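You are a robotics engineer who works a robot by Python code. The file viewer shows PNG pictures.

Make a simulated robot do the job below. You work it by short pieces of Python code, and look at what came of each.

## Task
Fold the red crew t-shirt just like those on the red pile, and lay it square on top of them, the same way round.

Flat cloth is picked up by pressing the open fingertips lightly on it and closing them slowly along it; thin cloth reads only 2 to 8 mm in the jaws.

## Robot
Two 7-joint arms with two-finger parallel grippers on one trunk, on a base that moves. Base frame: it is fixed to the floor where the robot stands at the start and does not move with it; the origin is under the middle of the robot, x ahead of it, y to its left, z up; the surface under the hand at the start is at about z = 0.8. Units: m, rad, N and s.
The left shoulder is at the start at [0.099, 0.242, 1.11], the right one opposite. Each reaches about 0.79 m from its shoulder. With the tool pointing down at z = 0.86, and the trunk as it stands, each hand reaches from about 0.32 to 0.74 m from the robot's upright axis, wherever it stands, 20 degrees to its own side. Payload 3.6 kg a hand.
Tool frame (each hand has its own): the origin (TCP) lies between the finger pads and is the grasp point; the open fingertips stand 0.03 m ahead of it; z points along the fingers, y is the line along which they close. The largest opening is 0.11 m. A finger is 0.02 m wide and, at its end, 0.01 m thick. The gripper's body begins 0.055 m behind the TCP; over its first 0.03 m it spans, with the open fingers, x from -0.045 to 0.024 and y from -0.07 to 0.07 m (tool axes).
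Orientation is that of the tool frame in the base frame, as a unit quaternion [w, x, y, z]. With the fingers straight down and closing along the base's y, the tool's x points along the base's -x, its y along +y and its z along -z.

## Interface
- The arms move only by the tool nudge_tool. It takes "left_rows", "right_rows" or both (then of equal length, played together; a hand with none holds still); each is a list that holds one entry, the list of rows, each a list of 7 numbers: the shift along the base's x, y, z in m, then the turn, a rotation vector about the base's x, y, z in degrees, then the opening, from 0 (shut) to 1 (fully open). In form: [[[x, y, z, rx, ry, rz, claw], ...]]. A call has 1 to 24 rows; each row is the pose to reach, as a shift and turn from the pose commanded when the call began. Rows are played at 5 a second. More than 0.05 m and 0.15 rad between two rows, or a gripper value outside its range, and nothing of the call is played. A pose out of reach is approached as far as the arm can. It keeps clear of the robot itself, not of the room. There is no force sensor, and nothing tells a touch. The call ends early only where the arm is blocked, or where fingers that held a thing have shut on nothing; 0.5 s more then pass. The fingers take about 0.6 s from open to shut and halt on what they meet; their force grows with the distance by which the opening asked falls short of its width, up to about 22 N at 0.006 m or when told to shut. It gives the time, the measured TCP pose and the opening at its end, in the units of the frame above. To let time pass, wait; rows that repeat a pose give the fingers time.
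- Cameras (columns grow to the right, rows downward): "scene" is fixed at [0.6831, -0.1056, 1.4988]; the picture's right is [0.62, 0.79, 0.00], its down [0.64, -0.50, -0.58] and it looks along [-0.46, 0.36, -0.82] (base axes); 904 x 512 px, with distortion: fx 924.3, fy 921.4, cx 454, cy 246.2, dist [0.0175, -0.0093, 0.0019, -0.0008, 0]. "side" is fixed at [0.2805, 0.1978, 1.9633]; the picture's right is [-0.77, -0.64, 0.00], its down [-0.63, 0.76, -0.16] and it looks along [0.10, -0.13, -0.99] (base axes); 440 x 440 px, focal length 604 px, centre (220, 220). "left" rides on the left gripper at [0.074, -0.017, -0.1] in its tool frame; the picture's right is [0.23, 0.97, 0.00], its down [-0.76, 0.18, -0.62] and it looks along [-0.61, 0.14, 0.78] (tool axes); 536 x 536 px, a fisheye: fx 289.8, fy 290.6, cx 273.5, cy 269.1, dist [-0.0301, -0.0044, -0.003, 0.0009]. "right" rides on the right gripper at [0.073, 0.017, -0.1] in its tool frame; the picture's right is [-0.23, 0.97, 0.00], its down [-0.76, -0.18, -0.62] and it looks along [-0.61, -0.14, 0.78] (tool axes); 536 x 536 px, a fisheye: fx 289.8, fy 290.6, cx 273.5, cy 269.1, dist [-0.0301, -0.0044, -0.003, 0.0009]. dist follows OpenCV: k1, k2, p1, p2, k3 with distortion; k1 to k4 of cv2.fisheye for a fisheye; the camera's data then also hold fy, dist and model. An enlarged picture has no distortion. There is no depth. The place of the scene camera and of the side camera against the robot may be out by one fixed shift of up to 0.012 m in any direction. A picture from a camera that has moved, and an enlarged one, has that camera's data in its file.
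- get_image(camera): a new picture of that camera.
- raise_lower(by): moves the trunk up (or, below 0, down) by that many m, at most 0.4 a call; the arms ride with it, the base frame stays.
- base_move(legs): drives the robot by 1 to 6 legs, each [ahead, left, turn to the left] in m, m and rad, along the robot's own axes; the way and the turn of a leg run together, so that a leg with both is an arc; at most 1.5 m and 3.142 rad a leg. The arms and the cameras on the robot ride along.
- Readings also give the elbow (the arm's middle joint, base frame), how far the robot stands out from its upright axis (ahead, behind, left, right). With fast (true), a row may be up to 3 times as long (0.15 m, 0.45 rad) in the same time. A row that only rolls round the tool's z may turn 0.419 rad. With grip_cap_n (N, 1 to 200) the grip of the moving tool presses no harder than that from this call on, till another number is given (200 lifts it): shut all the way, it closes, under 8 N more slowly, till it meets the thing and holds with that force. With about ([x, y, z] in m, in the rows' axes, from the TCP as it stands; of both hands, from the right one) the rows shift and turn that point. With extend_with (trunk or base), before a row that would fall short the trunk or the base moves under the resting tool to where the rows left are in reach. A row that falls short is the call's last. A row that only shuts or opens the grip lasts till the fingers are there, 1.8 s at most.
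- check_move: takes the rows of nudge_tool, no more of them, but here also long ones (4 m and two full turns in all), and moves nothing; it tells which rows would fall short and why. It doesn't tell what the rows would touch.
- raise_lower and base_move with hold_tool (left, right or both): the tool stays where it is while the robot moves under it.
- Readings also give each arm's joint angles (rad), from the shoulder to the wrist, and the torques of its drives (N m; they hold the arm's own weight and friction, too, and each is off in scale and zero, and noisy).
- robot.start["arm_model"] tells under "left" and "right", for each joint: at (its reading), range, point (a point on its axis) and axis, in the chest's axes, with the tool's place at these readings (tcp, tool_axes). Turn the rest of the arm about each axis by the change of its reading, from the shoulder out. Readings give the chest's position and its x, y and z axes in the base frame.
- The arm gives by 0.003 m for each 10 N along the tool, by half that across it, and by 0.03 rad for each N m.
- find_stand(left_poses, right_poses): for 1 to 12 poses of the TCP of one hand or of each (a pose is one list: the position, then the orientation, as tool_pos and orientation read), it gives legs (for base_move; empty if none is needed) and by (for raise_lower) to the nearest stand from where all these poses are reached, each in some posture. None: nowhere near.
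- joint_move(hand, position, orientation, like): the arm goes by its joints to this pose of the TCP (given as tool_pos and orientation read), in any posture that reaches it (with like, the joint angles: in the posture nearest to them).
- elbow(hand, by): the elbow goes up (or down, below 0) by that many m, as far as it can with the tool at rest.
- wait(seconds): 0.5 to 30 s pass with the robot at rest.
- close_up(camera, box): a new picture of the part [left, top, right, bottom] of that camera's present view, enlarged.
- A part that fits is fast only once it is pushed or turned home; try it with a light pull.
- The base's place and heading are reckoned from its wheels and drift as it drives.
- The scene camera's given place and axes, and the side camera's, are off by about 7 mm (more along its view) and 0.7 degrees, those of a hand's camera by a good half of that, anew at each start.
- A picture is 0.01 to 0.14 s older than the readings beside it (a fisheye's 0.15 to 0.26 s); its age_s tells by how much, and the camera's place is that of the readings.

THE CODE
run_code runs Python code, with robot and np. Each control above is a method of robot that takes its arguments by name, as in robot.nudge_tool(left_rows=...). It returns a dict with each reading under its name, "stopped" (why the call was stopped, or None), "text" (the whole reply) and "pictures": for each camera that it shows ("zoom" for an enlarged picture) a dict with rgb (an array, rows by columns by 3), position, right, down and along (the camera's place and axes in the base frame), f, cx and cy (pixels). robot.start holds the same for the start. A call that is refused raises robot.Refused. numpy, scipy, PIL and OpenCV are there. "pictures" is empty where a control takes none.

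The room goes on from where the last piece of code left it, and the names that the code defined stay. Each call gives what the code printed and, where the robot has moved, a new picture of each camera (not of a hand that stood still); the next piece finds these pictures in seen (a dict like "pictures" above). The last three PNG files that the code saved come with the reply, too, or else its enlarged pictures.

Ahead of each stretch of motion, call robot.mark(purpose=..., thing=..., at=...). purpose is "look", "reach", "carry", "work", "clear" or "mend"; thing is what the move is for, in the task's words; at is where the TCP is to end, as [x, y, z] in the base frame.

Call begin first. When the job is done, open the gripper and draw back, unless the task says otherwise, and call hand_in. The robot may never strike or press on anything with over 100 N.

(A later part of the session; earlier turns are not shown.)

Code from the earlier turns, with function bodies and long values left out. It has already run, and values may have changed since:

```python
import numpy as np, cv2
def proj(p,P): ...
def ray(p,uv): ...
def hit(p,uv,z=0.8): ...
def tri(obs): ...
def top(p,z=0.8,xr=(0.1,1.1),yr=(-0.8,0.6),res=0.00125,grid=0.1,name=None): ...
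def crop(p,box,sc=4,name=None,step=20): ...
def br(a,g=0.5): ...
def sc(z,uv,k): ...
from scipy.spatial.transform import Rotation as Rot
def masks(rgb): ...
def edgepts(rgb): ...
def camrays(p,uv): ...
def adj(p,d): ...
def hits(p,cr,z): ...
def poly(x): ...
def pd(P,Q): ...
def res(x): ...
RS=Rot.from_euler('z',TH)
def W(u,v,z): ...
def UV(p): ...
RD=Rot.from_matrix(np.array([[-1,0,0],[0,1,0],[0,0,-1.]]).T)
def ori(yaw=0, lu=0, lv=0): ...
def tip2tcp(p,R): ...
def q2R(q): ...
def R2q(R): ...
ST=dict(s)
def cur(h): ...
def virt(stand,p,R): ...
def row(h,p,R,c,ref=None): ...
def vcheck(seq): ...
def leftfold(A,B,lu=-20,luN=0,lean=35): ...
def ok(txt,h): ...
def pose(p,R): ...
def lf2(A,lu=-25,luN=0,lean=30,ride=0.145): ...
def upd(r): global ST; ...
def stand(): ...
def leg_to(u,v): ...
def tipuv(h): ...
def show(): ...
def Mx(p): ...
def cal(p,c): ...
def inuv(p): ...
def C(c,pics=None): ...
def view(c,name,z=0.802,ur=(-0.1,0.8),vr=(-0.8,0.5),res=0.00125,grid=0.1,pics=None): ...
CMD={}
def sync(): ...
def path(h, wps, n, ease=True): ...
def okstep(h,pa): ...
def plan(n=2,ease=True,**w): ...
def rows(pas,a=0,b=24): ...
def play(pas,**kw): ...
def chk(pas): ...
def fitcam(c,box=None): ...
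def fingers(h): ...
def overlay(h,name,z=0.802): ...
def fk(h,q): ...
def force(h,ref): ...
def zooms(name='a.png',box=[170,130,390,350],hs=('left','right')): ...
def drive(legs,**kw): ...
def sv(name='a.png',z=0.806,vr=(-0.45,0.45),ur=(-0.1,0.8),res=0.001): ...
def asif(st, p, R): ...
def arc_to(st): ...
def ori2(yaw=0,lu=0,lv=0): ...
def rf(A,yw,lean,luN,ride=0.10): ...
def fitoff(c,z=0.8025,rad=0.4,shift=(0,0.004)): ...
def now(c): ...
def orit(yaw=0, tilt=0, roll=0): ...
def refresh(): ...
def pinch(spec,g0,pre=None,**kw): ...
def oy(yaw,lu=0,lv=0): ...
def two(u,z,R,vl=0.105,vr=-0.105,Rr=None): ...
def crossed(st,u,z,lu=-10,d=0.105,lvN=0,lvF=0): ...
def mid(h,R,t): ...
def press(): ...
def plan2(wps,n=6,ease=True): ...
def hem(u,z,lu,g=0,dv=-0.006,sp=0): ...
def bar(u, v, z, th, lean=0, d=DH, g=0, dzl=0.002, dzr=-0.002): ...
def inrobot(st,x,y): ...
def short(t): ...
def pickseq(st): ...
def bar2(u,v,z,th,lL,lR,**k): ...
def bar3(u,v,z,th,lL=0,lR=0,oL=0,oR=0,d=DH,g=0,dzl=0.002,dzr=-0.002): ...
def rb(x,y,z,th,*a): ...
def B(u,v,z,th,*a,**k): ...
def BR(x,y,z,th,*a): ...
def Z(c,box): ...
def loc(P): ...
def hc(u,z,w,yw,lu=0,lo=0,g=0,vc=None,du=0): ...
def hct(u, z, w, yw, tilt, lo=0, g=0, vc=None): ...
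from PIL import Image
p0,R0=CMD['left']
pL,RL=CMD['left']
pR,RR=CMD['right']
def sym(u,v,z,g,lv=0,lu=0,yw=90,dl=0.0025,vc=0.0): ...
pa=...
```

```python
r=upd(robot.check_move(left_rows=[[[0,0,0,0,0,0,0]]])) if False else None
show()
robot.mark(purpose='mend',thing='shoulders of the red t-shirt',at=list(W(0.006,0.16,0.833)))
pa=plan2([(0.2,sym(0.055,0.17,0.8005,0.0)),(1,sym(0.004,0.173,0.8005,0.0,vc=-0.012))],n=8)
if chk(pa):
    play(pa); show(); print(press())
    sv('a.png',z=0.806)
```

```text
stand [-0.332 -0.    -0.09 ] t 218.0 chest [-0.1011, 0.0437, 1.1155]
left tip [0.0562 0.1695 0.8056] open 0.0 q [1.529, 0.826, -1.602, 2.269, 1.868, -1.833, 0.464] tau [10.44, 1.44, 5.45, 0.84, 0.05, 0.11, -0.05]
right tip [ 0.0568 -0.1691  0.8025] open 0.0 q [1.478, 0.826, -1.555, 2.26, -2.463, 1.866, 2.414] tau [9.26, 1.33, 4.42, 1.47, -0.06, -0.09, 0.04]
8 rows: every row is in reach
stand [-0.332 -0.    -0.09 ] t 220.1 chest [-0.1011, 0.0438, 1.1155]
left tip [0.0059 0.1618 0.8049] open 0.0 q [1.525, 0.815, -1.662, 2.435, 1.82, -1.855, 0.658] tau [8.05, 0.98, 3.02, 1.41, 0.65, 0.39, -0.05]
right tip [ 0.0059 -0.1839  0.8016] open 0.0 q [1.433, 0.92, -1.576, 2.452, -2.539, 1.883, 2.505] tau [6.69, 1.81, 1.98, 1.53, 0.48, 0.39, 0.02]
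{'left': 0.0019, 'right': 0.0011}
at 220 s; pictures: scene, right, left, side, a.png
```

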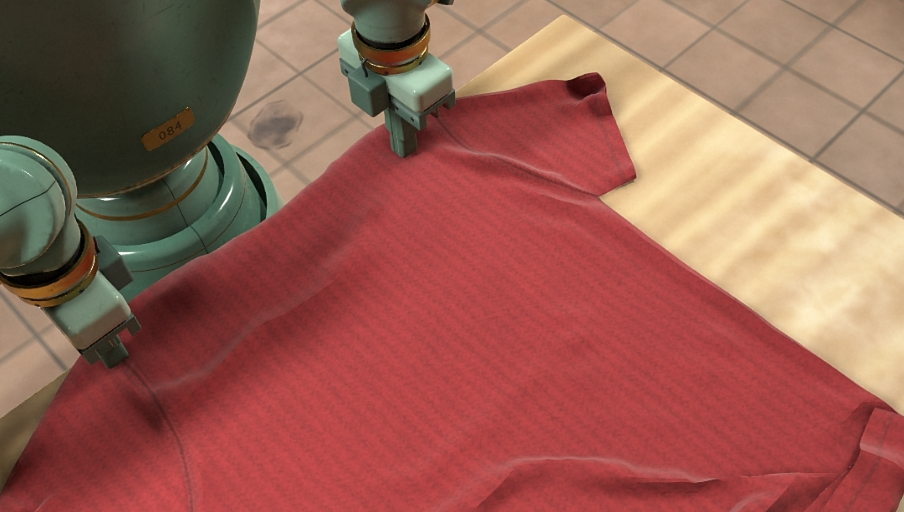

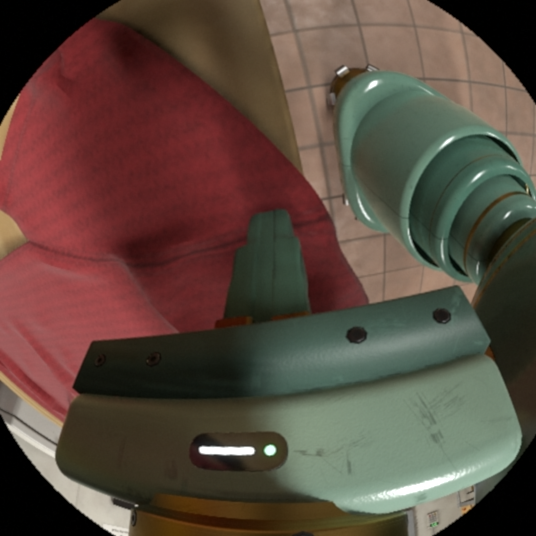

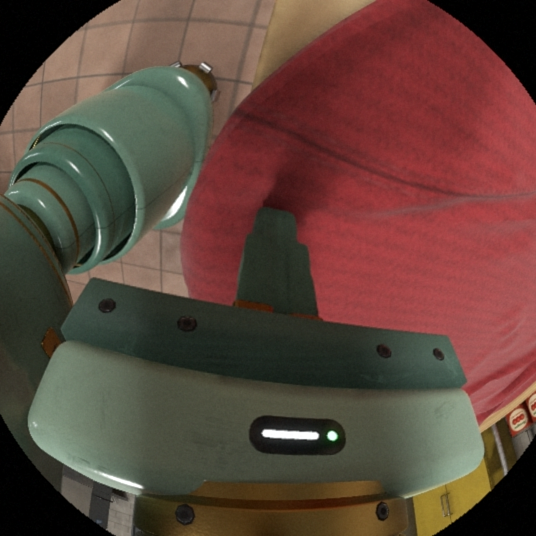

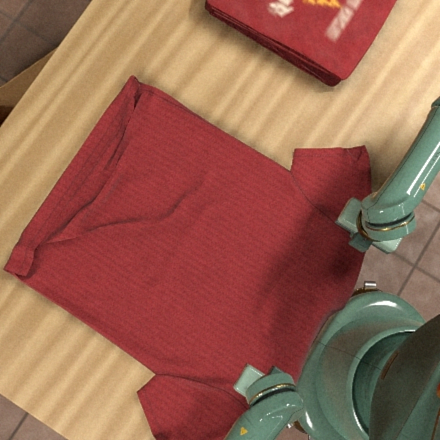

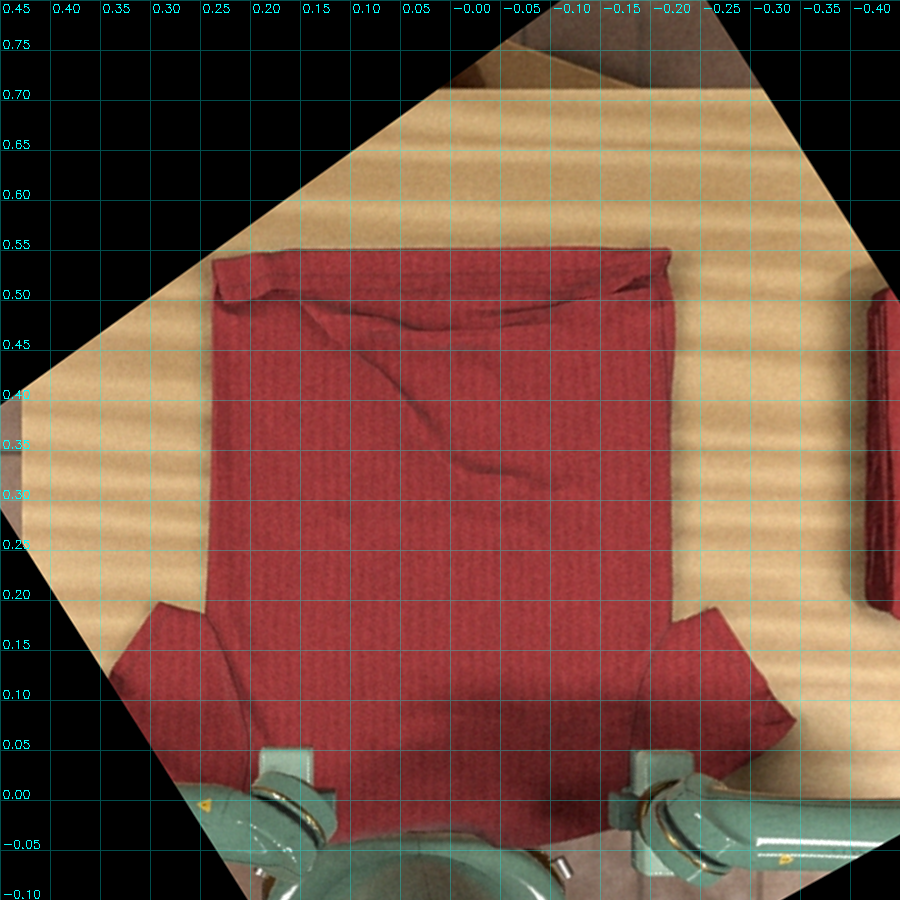

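```python
print({k:v for k,v in ST.items() if 'stands' in k or 'out' in k})
VC=0.010
def br2(u,w,z,tilt,g,lo=0,yw=180,dl=0.0025,vc=None):
    vc=VC if vc is None else vc
    f=lambda s_: RS*Rot.from_euler('x',-s_*lo,degrees=True)*Rot.from_euler('y',-tilt,degrees=True)*Rot.from_euler('z',-s_*yw,degrees=True)*RD
    return dict(left=((u,vc+w,z+dl),f(1),g),right=((u,vc-w,z),f(-1),g))
S1=(-0.185,0.01,0)
for tl in (30,40,48):
    seq=[((-0.332,0,0),br2(0.12,0.18,0.9,10,0.04,yw=120)),((-0.332,0,0),br2(0.29,0.12,0.86,tl,0.1)),(S1,br2(0.44,0.11,0.81,tl,0.1)),(S1,br2(0.55,0.14,0.81,tl,0.1)),(S1,br2(0.59,0.15,0.81,tl,0.1)),(S1,br2(0.61,0.16,0.81,tl,0.1)),(S1,br2(0.63,0.16,0.81,tl,0.1))]
    print(tl,short(vcheck(seq)['text']))
z2=robot.close_up(camera='side',box=[0,60,200,300])['pictures']['zoom']
Image.fromarray(cv2.resize(br(z2['rgb'],0.6),None,fx=2,fy=2,interpolation=cv2.INTER_CUBIC)).save('a.png')
```

```text
{'stands out': [0.4, 0.32, 0.51, 0.53], "left joints allow a turn about the tool's z of": [4.014, -2.269], "right joints allow a turn about the tool's z of": [0.873, -6.109]}
30 left hand would fall short: row 7 (row 7: the arm is stretched | right hand would fall short: row 7 (row 7: the arm is stretched
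40 every row is in reach
48 every row is in reach
at 221 s; pictures: scene, side, a.png
```

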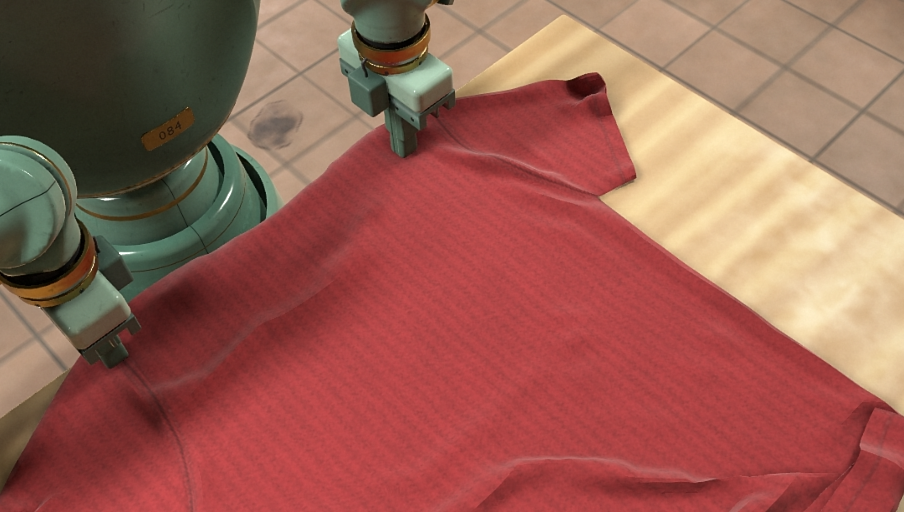

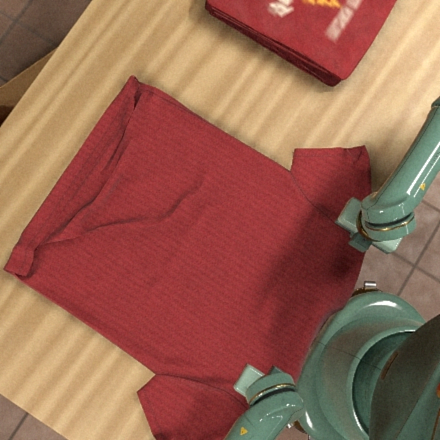

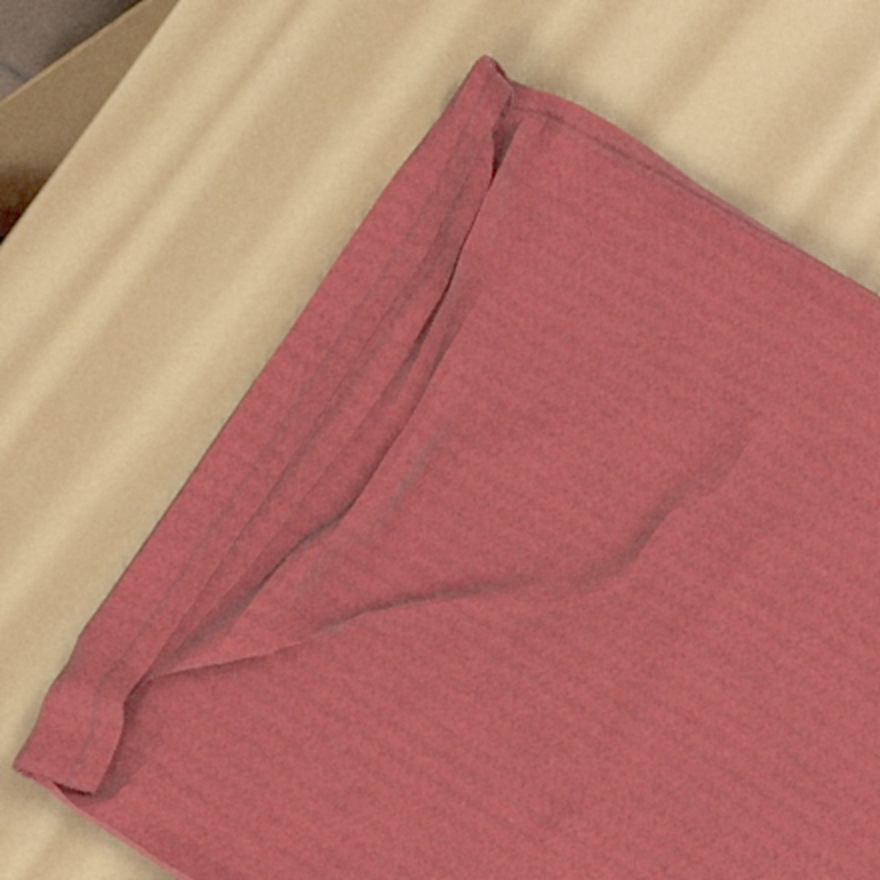

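```python
S1=(-0.195,0.0,0)
robot.mark(purpose='mend',thing='hem of the red t-shirt',at=list(W(0.39,0.13,0.89)))
du=S1[0]-stand()[0]
pa=plan2([(0.2,sym(0.015,0.173,0.85,0.02,vc=-0.008)),(0.6,br2(0.15,0.15,0.885,18,0.06,yw=135)),(1,br2(0.41-du,0.115,0.865,40,0.105))],n=10)
if chk(pa):
    play(pa); r=drive([leg_to(S1[0],S1[1])]); print(r['stopped']); show()
    refresh(); zooms('a.png',[60,20,480,330])
    sv('b.png',z=0.806)
```

```text
20 rows: every row is in reach
None
stand [-0.196  0.001 -0.148] t 230.5 chest [0.0341, 0.0586, 1.1137]
left tip [0.4085 0.1236 0.867 ] open 0.105 q [1.449, 0.602, -1.396, 1.943, 1.171, -1.765, -1.278] tau [13.98, 1.18, 7.27, 1.08, -0.52, -0.07, -0.1]
right tip [ 0.4089 -0.1058  0.8639] open 0.105 q [1.857, 0.513, -1.897, 1.909, -2.777, 1.461, 1.215] tau [13.71, -0.02, 6.11, -0.6, -0.52, -0.23, 0.07]
at 231 s; pictures: scene, right, left, side, a.png, b.png
```

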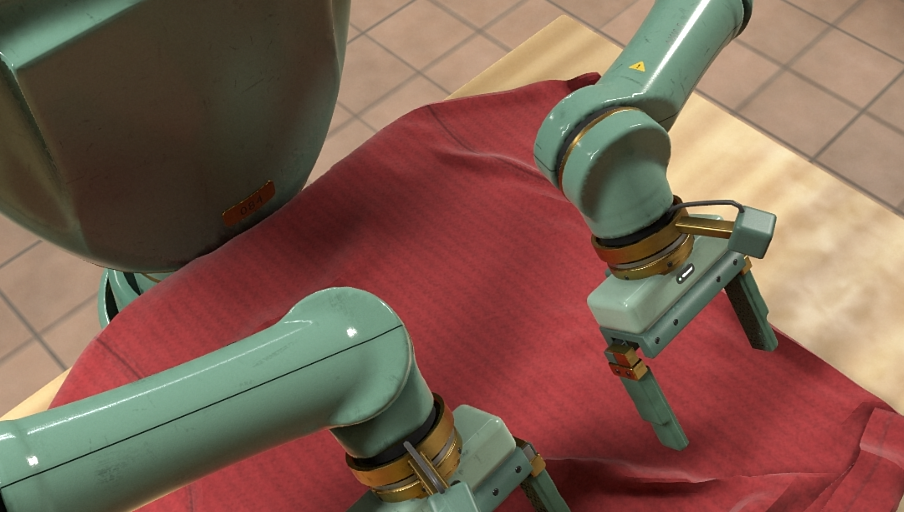

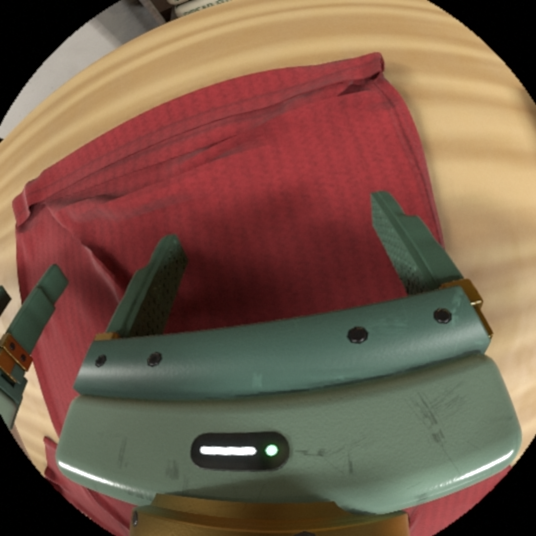

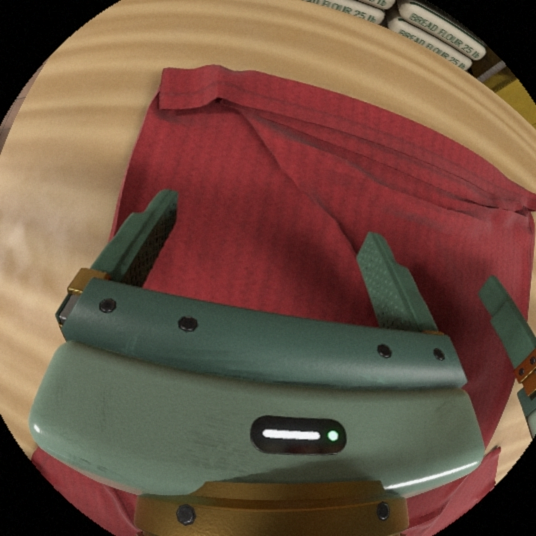

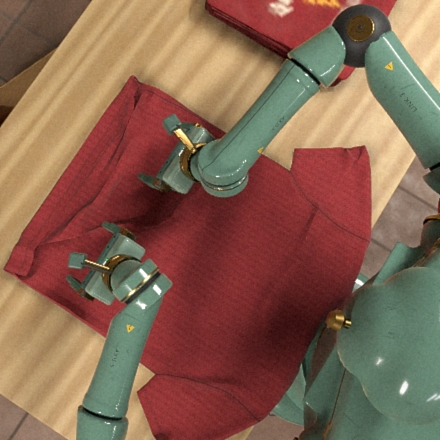

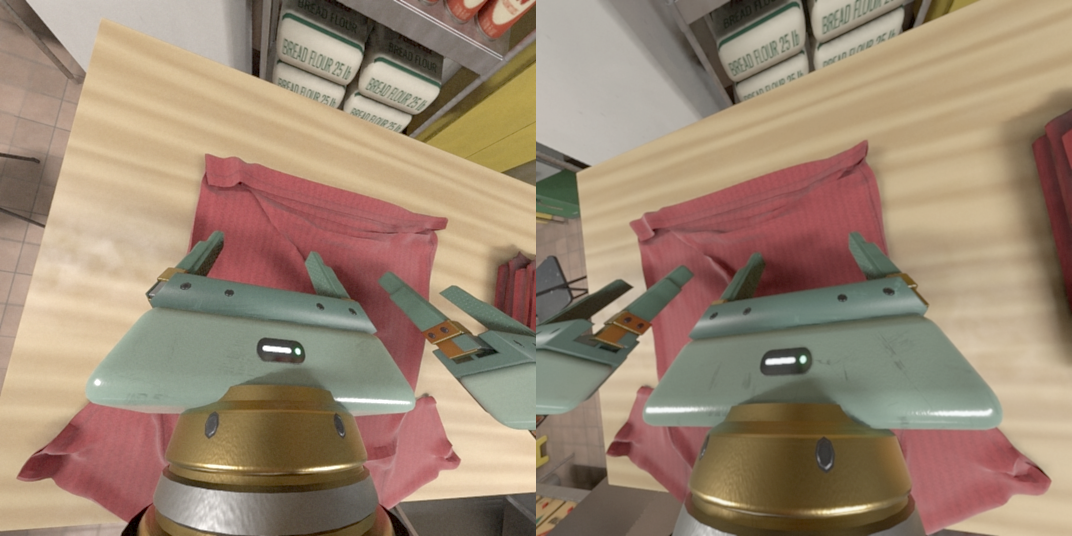

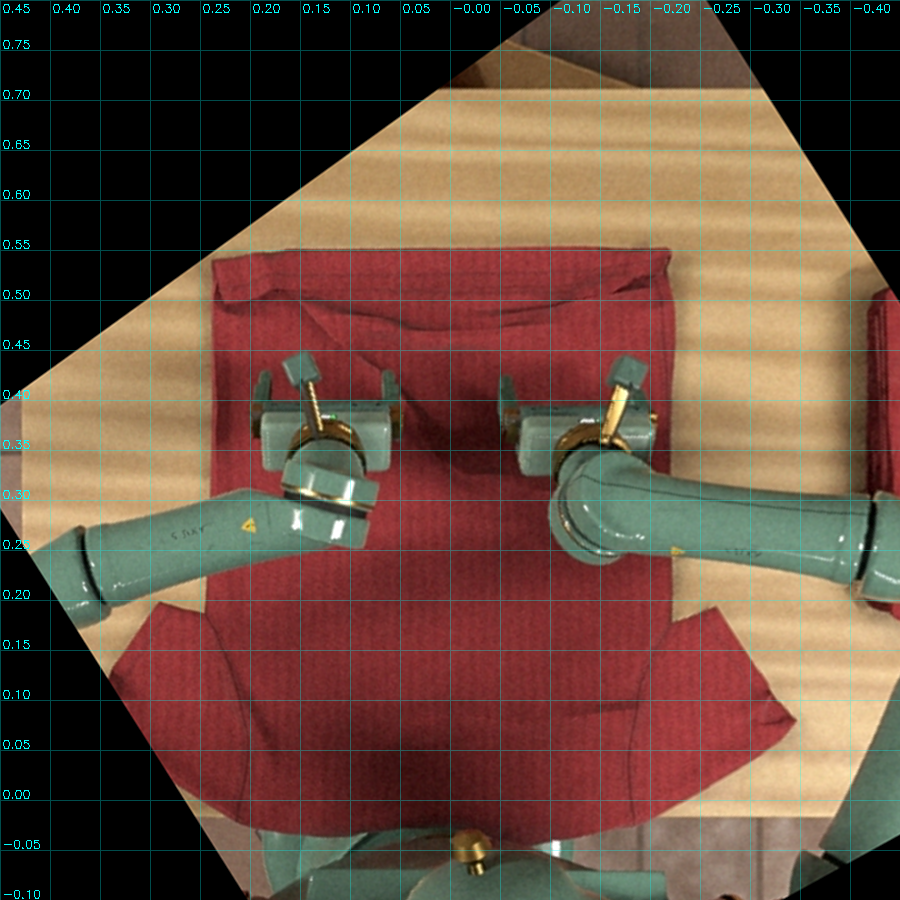

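```python
a=robot.close_up(camera='left',box=[140,40,340,200])['pictures']['zoom']['rgb']
b=robot.close_up(camera='right',box=[200,20,400,180])['pictures']['zoom']['rgb']
Image.fromarray(cv2.resize(np.hstack([br(a,0.65),br(b,0.65)]),None,fx=1.5,fy=1.5,interpolation=cv2.INTER_CUBIC)).save('a.png')
a=robot.close_up(camera='scene',box=[640,360,904,512])['pictures']['zoom']['rgb']
Image.fromarray(br(a,0.65)).save('b.png')
```

```text
at 231 s; pictures: a.png, b.png
```

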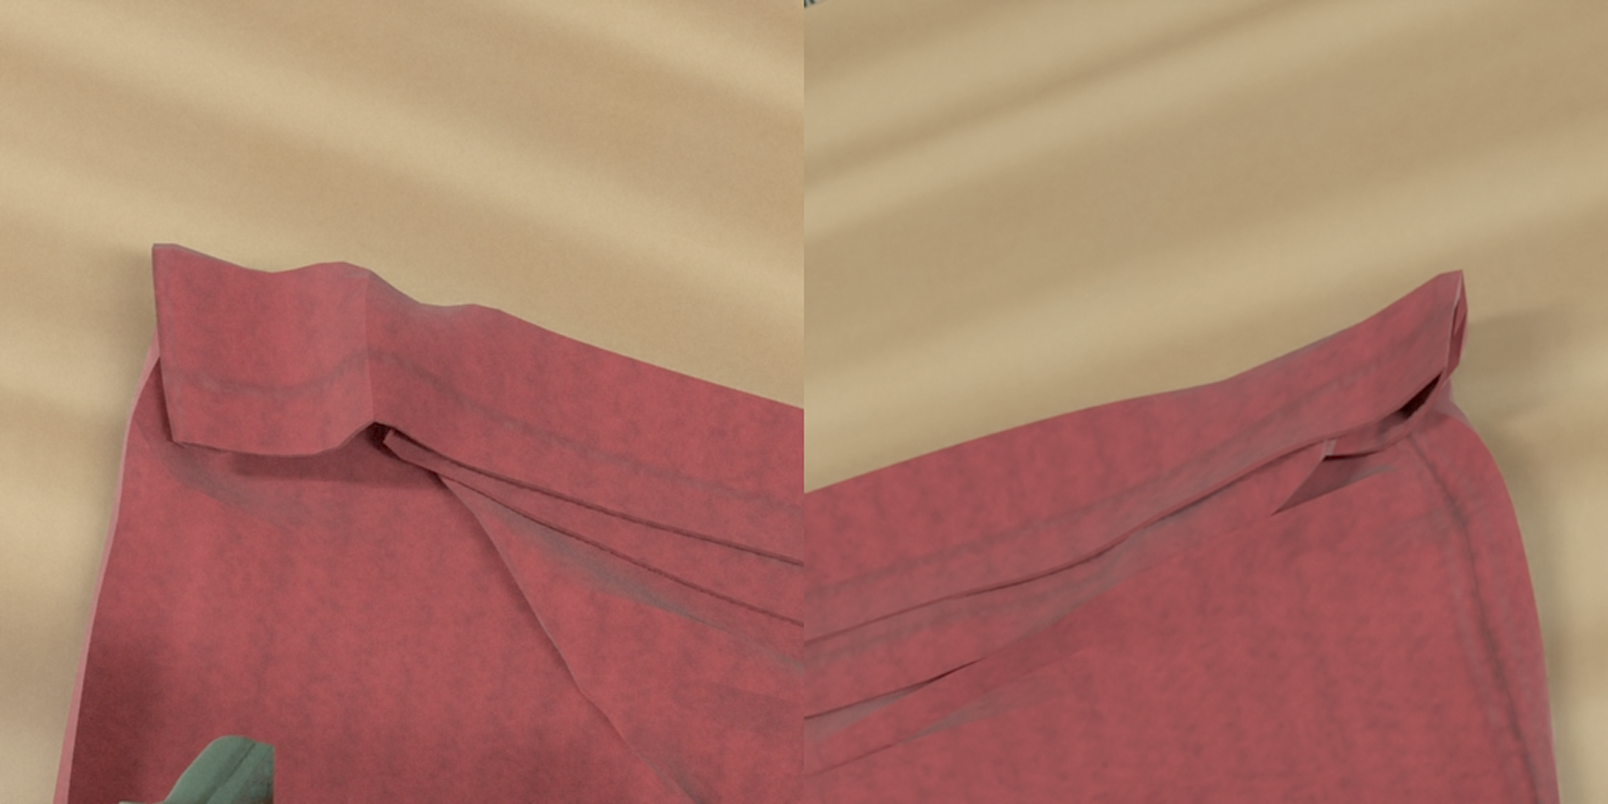

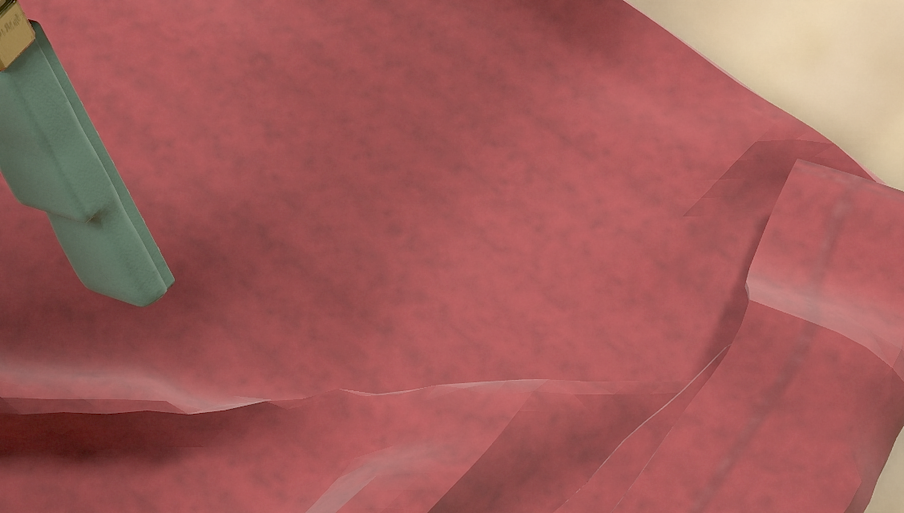

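```python
robot.mark(purpose='mend',thing='hem of the red t-shirt',at=list(W(0.60,0.16,0.835)))
pa=plan2([(0.2,br2(0.44,0.12,0.815,40,0.105)),(0.42,br2(0.50,0.135,0.811,40,0.105)),(0.66,br2(0.555,0.145,0.818,40,0.105)),(0.82,br2(0.585,0.15,0.812,41,0.105)),(1,br2(0.612,0.155,0.8115,42,0.105))],n=14)
if chk(pa):
    play(pa); show(); print(press())
    refresh()
    a=robot.close_up(camera='left',box=[100,80,440,330])['pictures']['zoom']['rgb']
    b=robot.close_up(camera='right',box=[100,80,440,330])['pictures']['zoom']['rgb']
    Image.fromarray(cv2.resize(np.hstack([br(a,0.65),br(b,0.65)]),None,fx=1.3,fy=1.3,interpolation=cv2.INTER_CUBIC)).save('a.png')
    sv('b.png',z=0.806)
```

```text
14 rows: every row is in reach
left off by [-0.0008 -0.0013  0.0039]
stand [-0.196  0.001 -0.148] t 234.4 chest [0.0332, 0.0583, 1.1135]
left tip [0.6111 0.1635 0.8179] open 0.1051 q [1.494, 0.232, -1.363, 0.768, 1.08, -0.981, -2.159] tau [15.43, 2.26, 3.33, -0.1, -0.39, -0.28, -0.21]
right tip [ 0.6122 -0.1455  0.8119] open 0.105 q [1.607, 0.159, -1.721, 0.688, -2.307, 0.846, 0.611] tau [17.77, -0.03, 3.33, -0.71, -0.4, -0.44, 0.07]
{'left': 0.0039, 'right': 0.0004}
at 234 s; pictures: scene, right, left, side, a.png, b.png
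```

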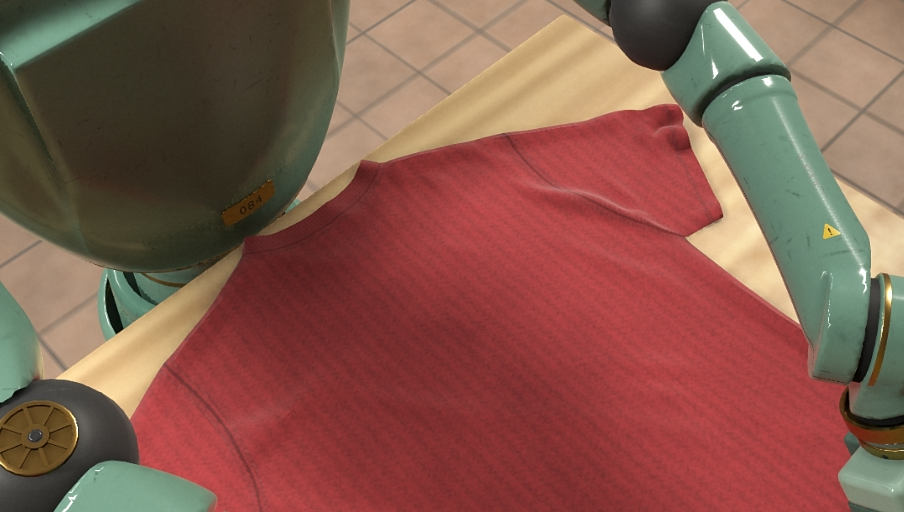

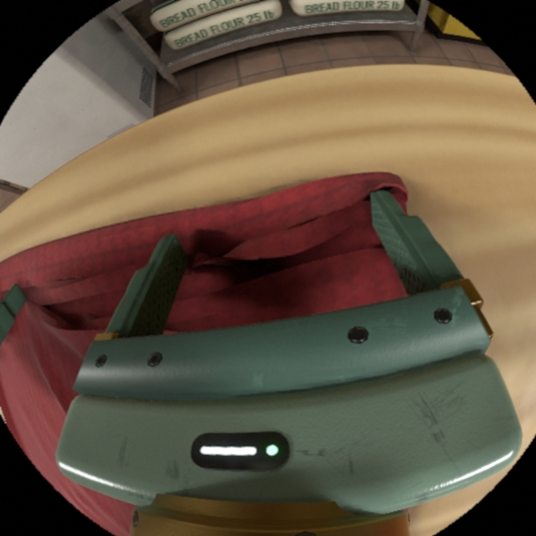

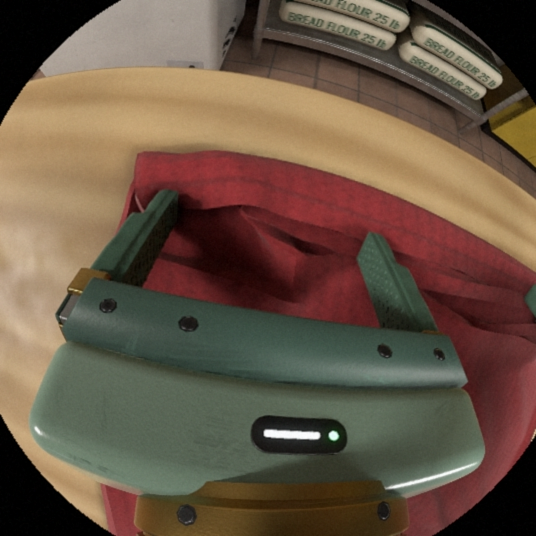

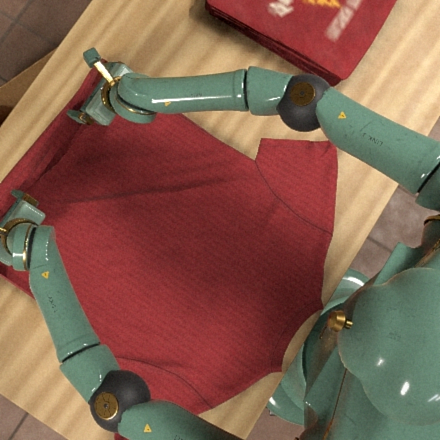

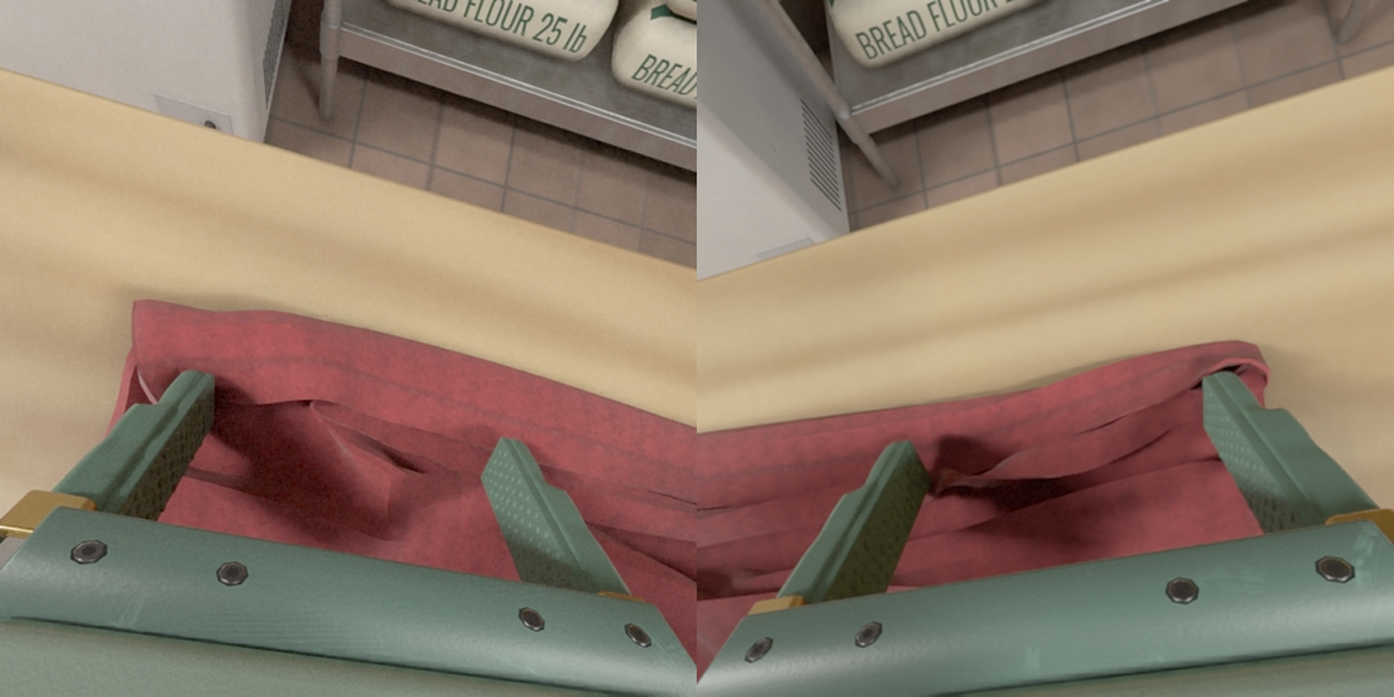

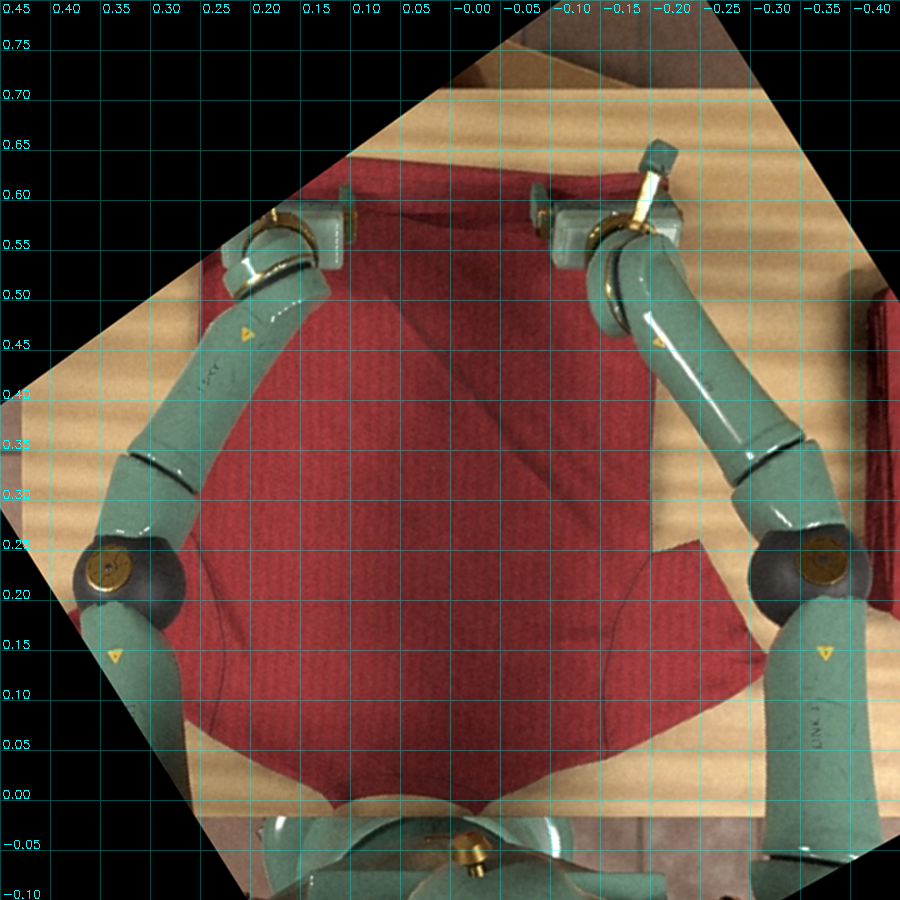

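```python
def two(l,r,lu=0,g=0,lo=0,yw=90): return dict(left=(l,oy(-yw,lu,lo),g),right=(r,oy(yw,lu,-lo),g))
st=tuple(stand())
for lu in (10,20,30):
    seq=[(st,br2(0.56,0.16,0.87,35,0.1)),(st,br2(0.4,0.16,0.89,15,0.05,yw=135)),(st,two((0.25,0.2,0.87),(0.25,-0.14,0.87),5)),(st,two((0.15,0.21,0.807),(0.15,-0.14,0.804),lu)),(st,two((0.10,0.19,0.807),(0.11,-0.16,0.804),lu)),(st,two((0.06,0.178,0.807),(0.075,-0.172,0.804),lu)),
         (st,two((0.3,0.2,0.87),(0.3,-0.18,0.87),0)),(st,two((0.48,0.2,0.807),(0.49,-0.19,0.804),0)),(st,two((0.54,0.2,0.807),(0.55,-0.19,0.804),-3))]
    print(lu,short(vcheck(seq)['text']))
```

```text
10 left hand would fall short: row 6, 9 (row 6: joint 4 at its end (1 is at the shoulder) | right hand would fall short: row 6, 9 (row 6: joint 4 at its end (1 is at the shoulder)
20 left hand would fall short: row 9 (row 9: the arm is stretched | right hand would fall short: row 9 (row 9: the arm is stretched
30 left hand would fall short: row 9 (row 9: the arm is stretched | right hand would fall short: row 9 (row 9: the arm is stretched
at 234 s; pictures: scene, side
```

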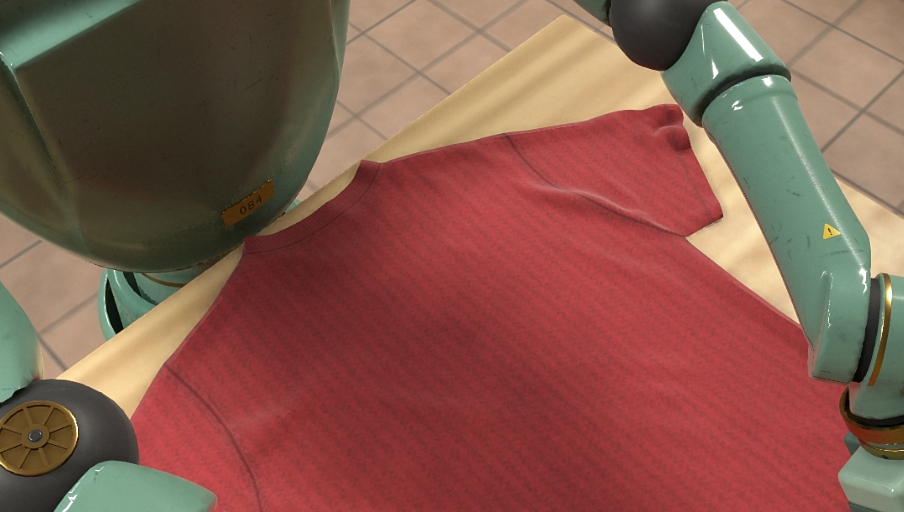

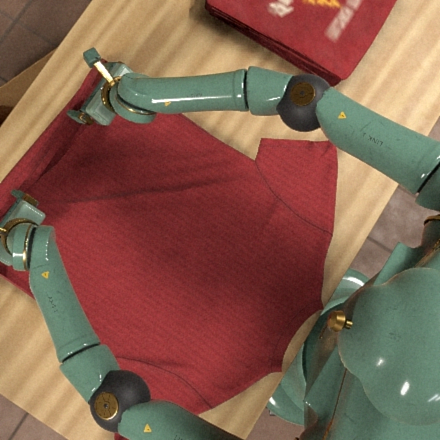

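```python
robot.mark(purpose='mend',thing='red t-shirt, drawn back into reach',at=list(W(0.17,0.21,0.835)))
pa=plan2([(0.16,br2(0.608,0.155,0.865,40,0.1)),(0.45,br2(0.42,0.17,0.90,15,0.05,yw=135)),(0.8,two((0.19,0.21,0.86),(0.19,-0.135,0.86),12)),(1,two((0.17,0.21,0.822),(0.17,-0.135,0.82),15))],n=14)
if chk(pa):
    play(pa); show(); print(press())
    sv('b.png',z=0.806)
```

```text
28 rows: every row is in reach
stand [-0.196  0.001 -0.148] t 241.5 chest [0.0335, 0.0586, 1.1146]
left tip [0.1693 0.2095 0.8224] open 0.0 q [1.634, 0.927, -1.655, 2.173, 2.213, -1.861, 0.269] tau [11.52, 2.08, 6.54, 0.52, 0.18, 0.16, -0.08]
right tip [ 0.1696 -0.1353  0.8202] open 0.0 q [1.592, 0.679, -1.611, 2.108, -2.135, 1.88, 2.396] tau [11.48, 0.88, 5.3, 1.09, 0.16, 0.14, 0.1]
{'left': 0.0004, 'right': 0.0002}
at 241 s; pictures: scene, right, left, side, b.png
```

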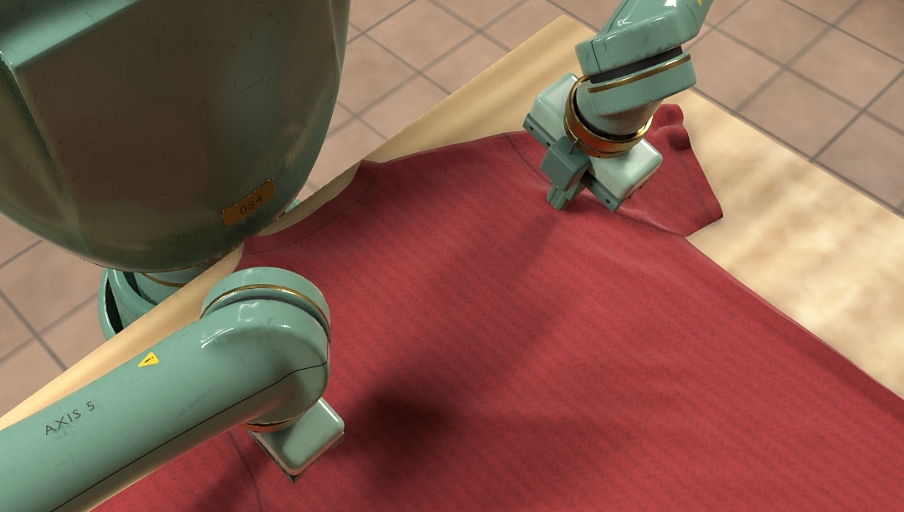

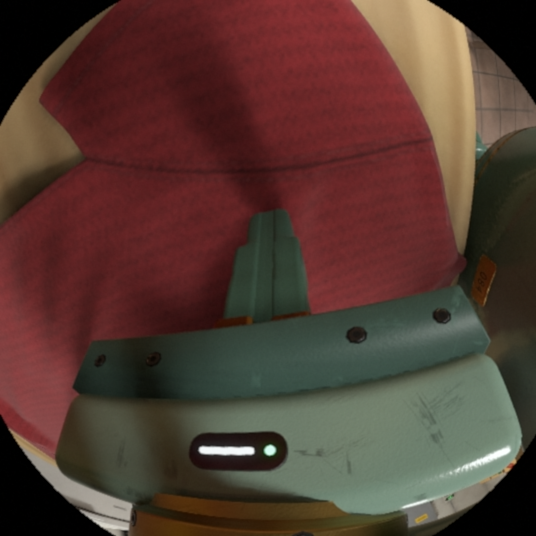

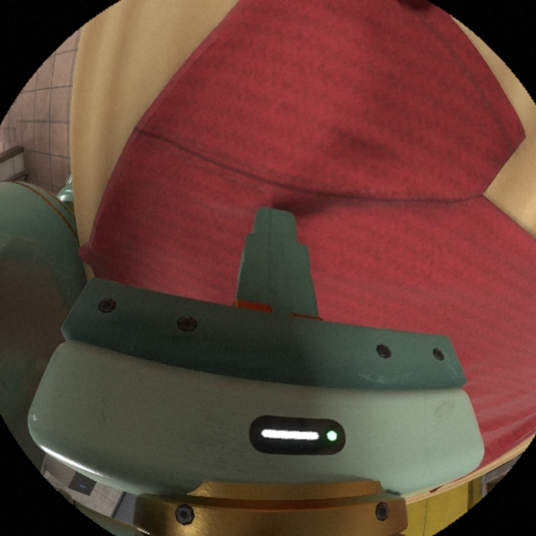

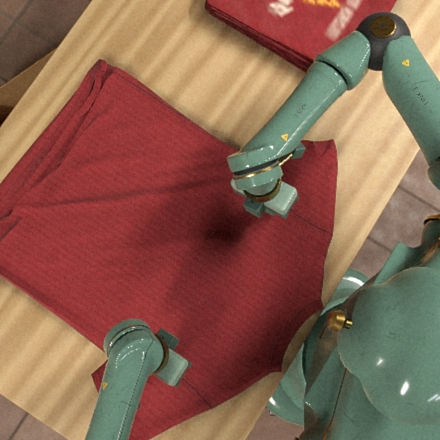

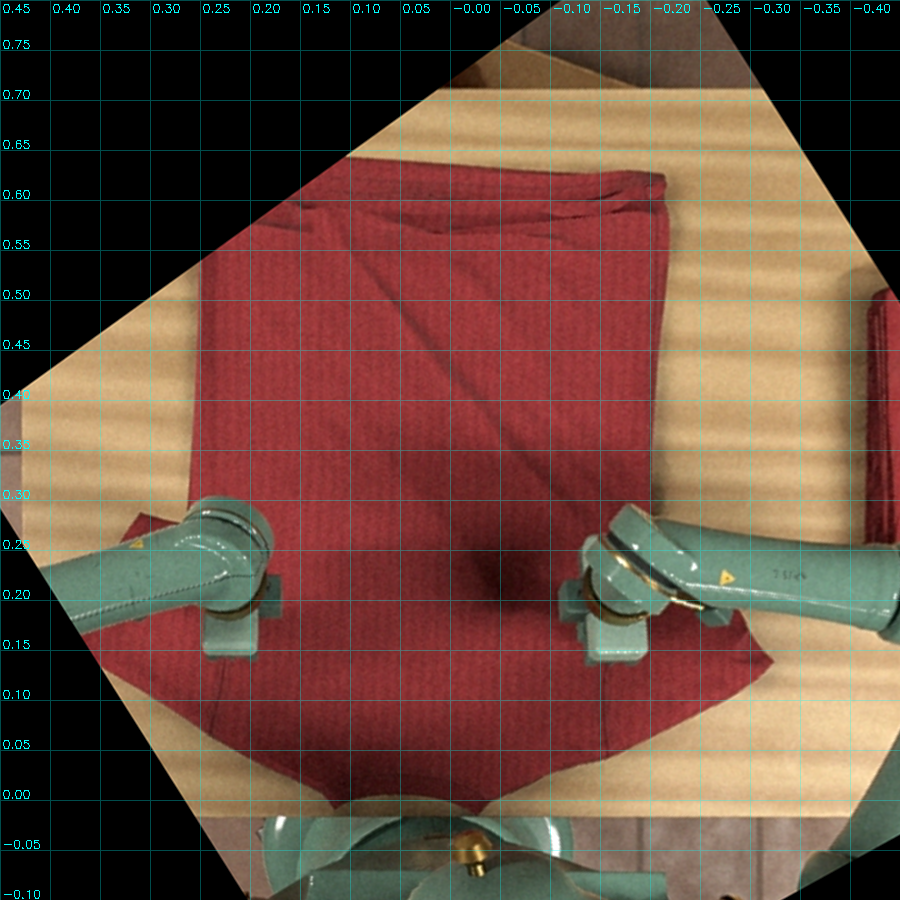

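```python
robot.mark(purpose='mend',thing='red t-shirt, drawn back into reach',at=list(W(0.055,0.18,0.835)))
pa=plan2([(0.2,two((0.169,0.21,0.8058),(0.169,-0.135,0.803),15)),(1,two((0.046,0.178,0.8075),(0.067,-0.169,0.8047),25))],n=12)
if chk(pa):
    play(pa); show(); print(press())
    sv('b.png',z=0.806)
```

```text
12 rows: every row is in reach
stand [-0.196  0.001 -0.148] t 244.4 chest [0.0334, 0.0586, 1.1146]
left tip [0.047  0.1786 0.809 ] open 0.0 q [1.548, 0.881, -1.747, 2.435, 2.171, -1.758, 0.518] tau [7.94, 1.1, 3.86, 1.35, 0.43, 0.33, -0.03]
right tip [ 0.0668 -0.1694  0.8056] open 0.0 q [1.456, 0.836, -1.63, 2.351, -2.108, 1.866, 2.489] tau [8.17, 0.91, 3.58, 1.73, 0.41, 0.34, 0.01]
{'left': 0.0015, 'right': 0.0009}
at 245 s; pictures: scene, right, left, side, b.png
```

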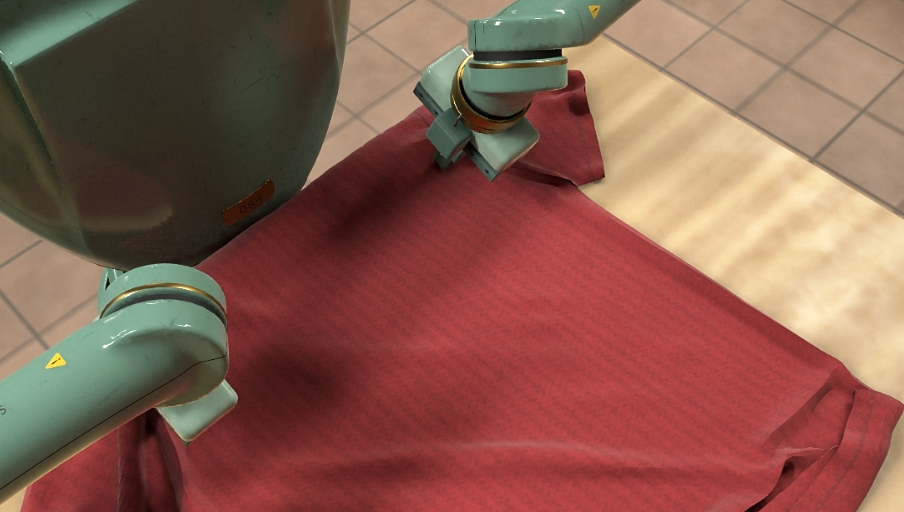

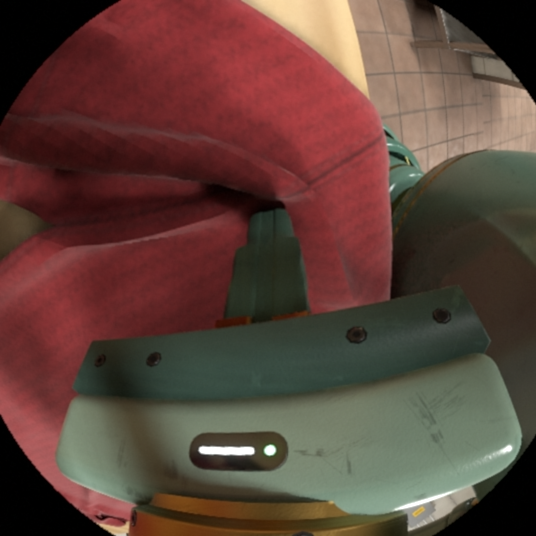

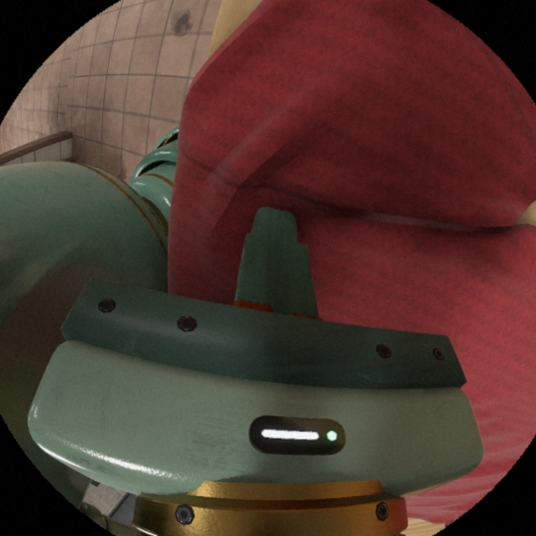

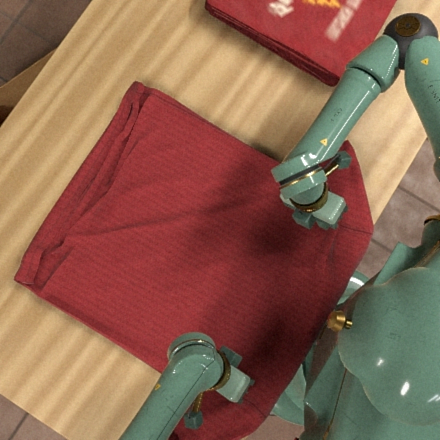

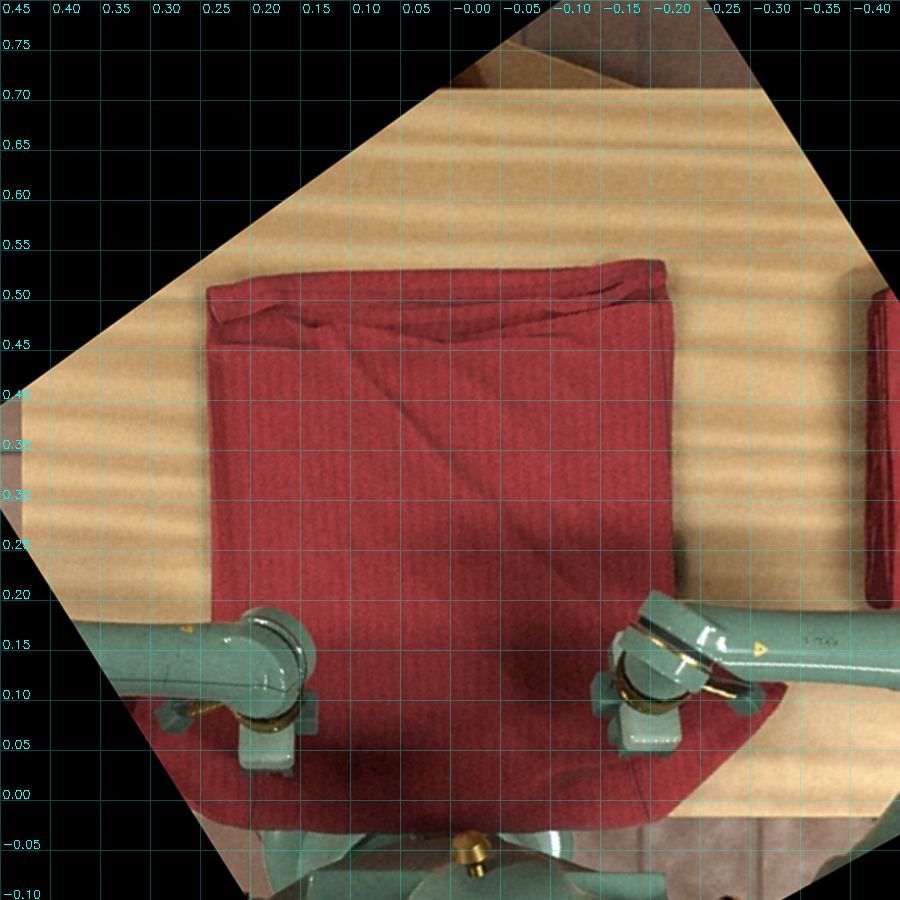

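```python
robot.mark(purpose='mend',thing='hem of the red t-shirt',at=list(W(0.44,0.2,0.87)))
pa=plan2([(0.18,two((0.06,0.178,0.85),(0.078,-0.169,0.848),23)),(0.6,two((0.27,0.19,0.885),(0.28,-0.175,0.885),8)),(1,two((0.435,0.205,0.85),(0.455,-0.185,0.85),0))],n=12)
if chk(pa):
    play(pa); show(); print(press())
    refresh()
    a=robot.close_up(camera='left',box=[220,120,470,350])['pictures']['zoom']['rgb']
    b=robot.close_up(camera='right',box=[70,120,320,350])['pictures']['zoom']['rgb']
    Image.fromarray(cv2.resize(np.hstack([br(a,0.65),br(b,0.65)]),None,fx=1.3,fy=1.3,interpolation=cv2.INTER_CUBIC)).save('a.png')
    sv('b.png',z=0.806)
```

```text
17 rows: every row is in reach
stand [-0.196  0.001 -0.148] t 248.8 chest [0.0341, 0.0584, 1.114]
left tip [0.4354 0.2052 0.8501] open 0.0 q [1.669, 0.489, -1.473, 1.166, 2.068, -1.906, -0.283] tau [17.35, 1.69, 6.53, 0.2, -0.03, 0.16, -0.04]
right tip [ 0.4547 -0.1855  0.8496] open 0.0 q [1.751, 0.374, -1.635, 0.995, -2.115, 1.792, 1.632] tau [17.7, 0.45, 4.93, -0.42, -0.12, -0.09, 0.08]
{'left': 0.0001, 'right': -0.0004}
at 249 s; pictures: scene, right, left, side, a.png, b.png
```

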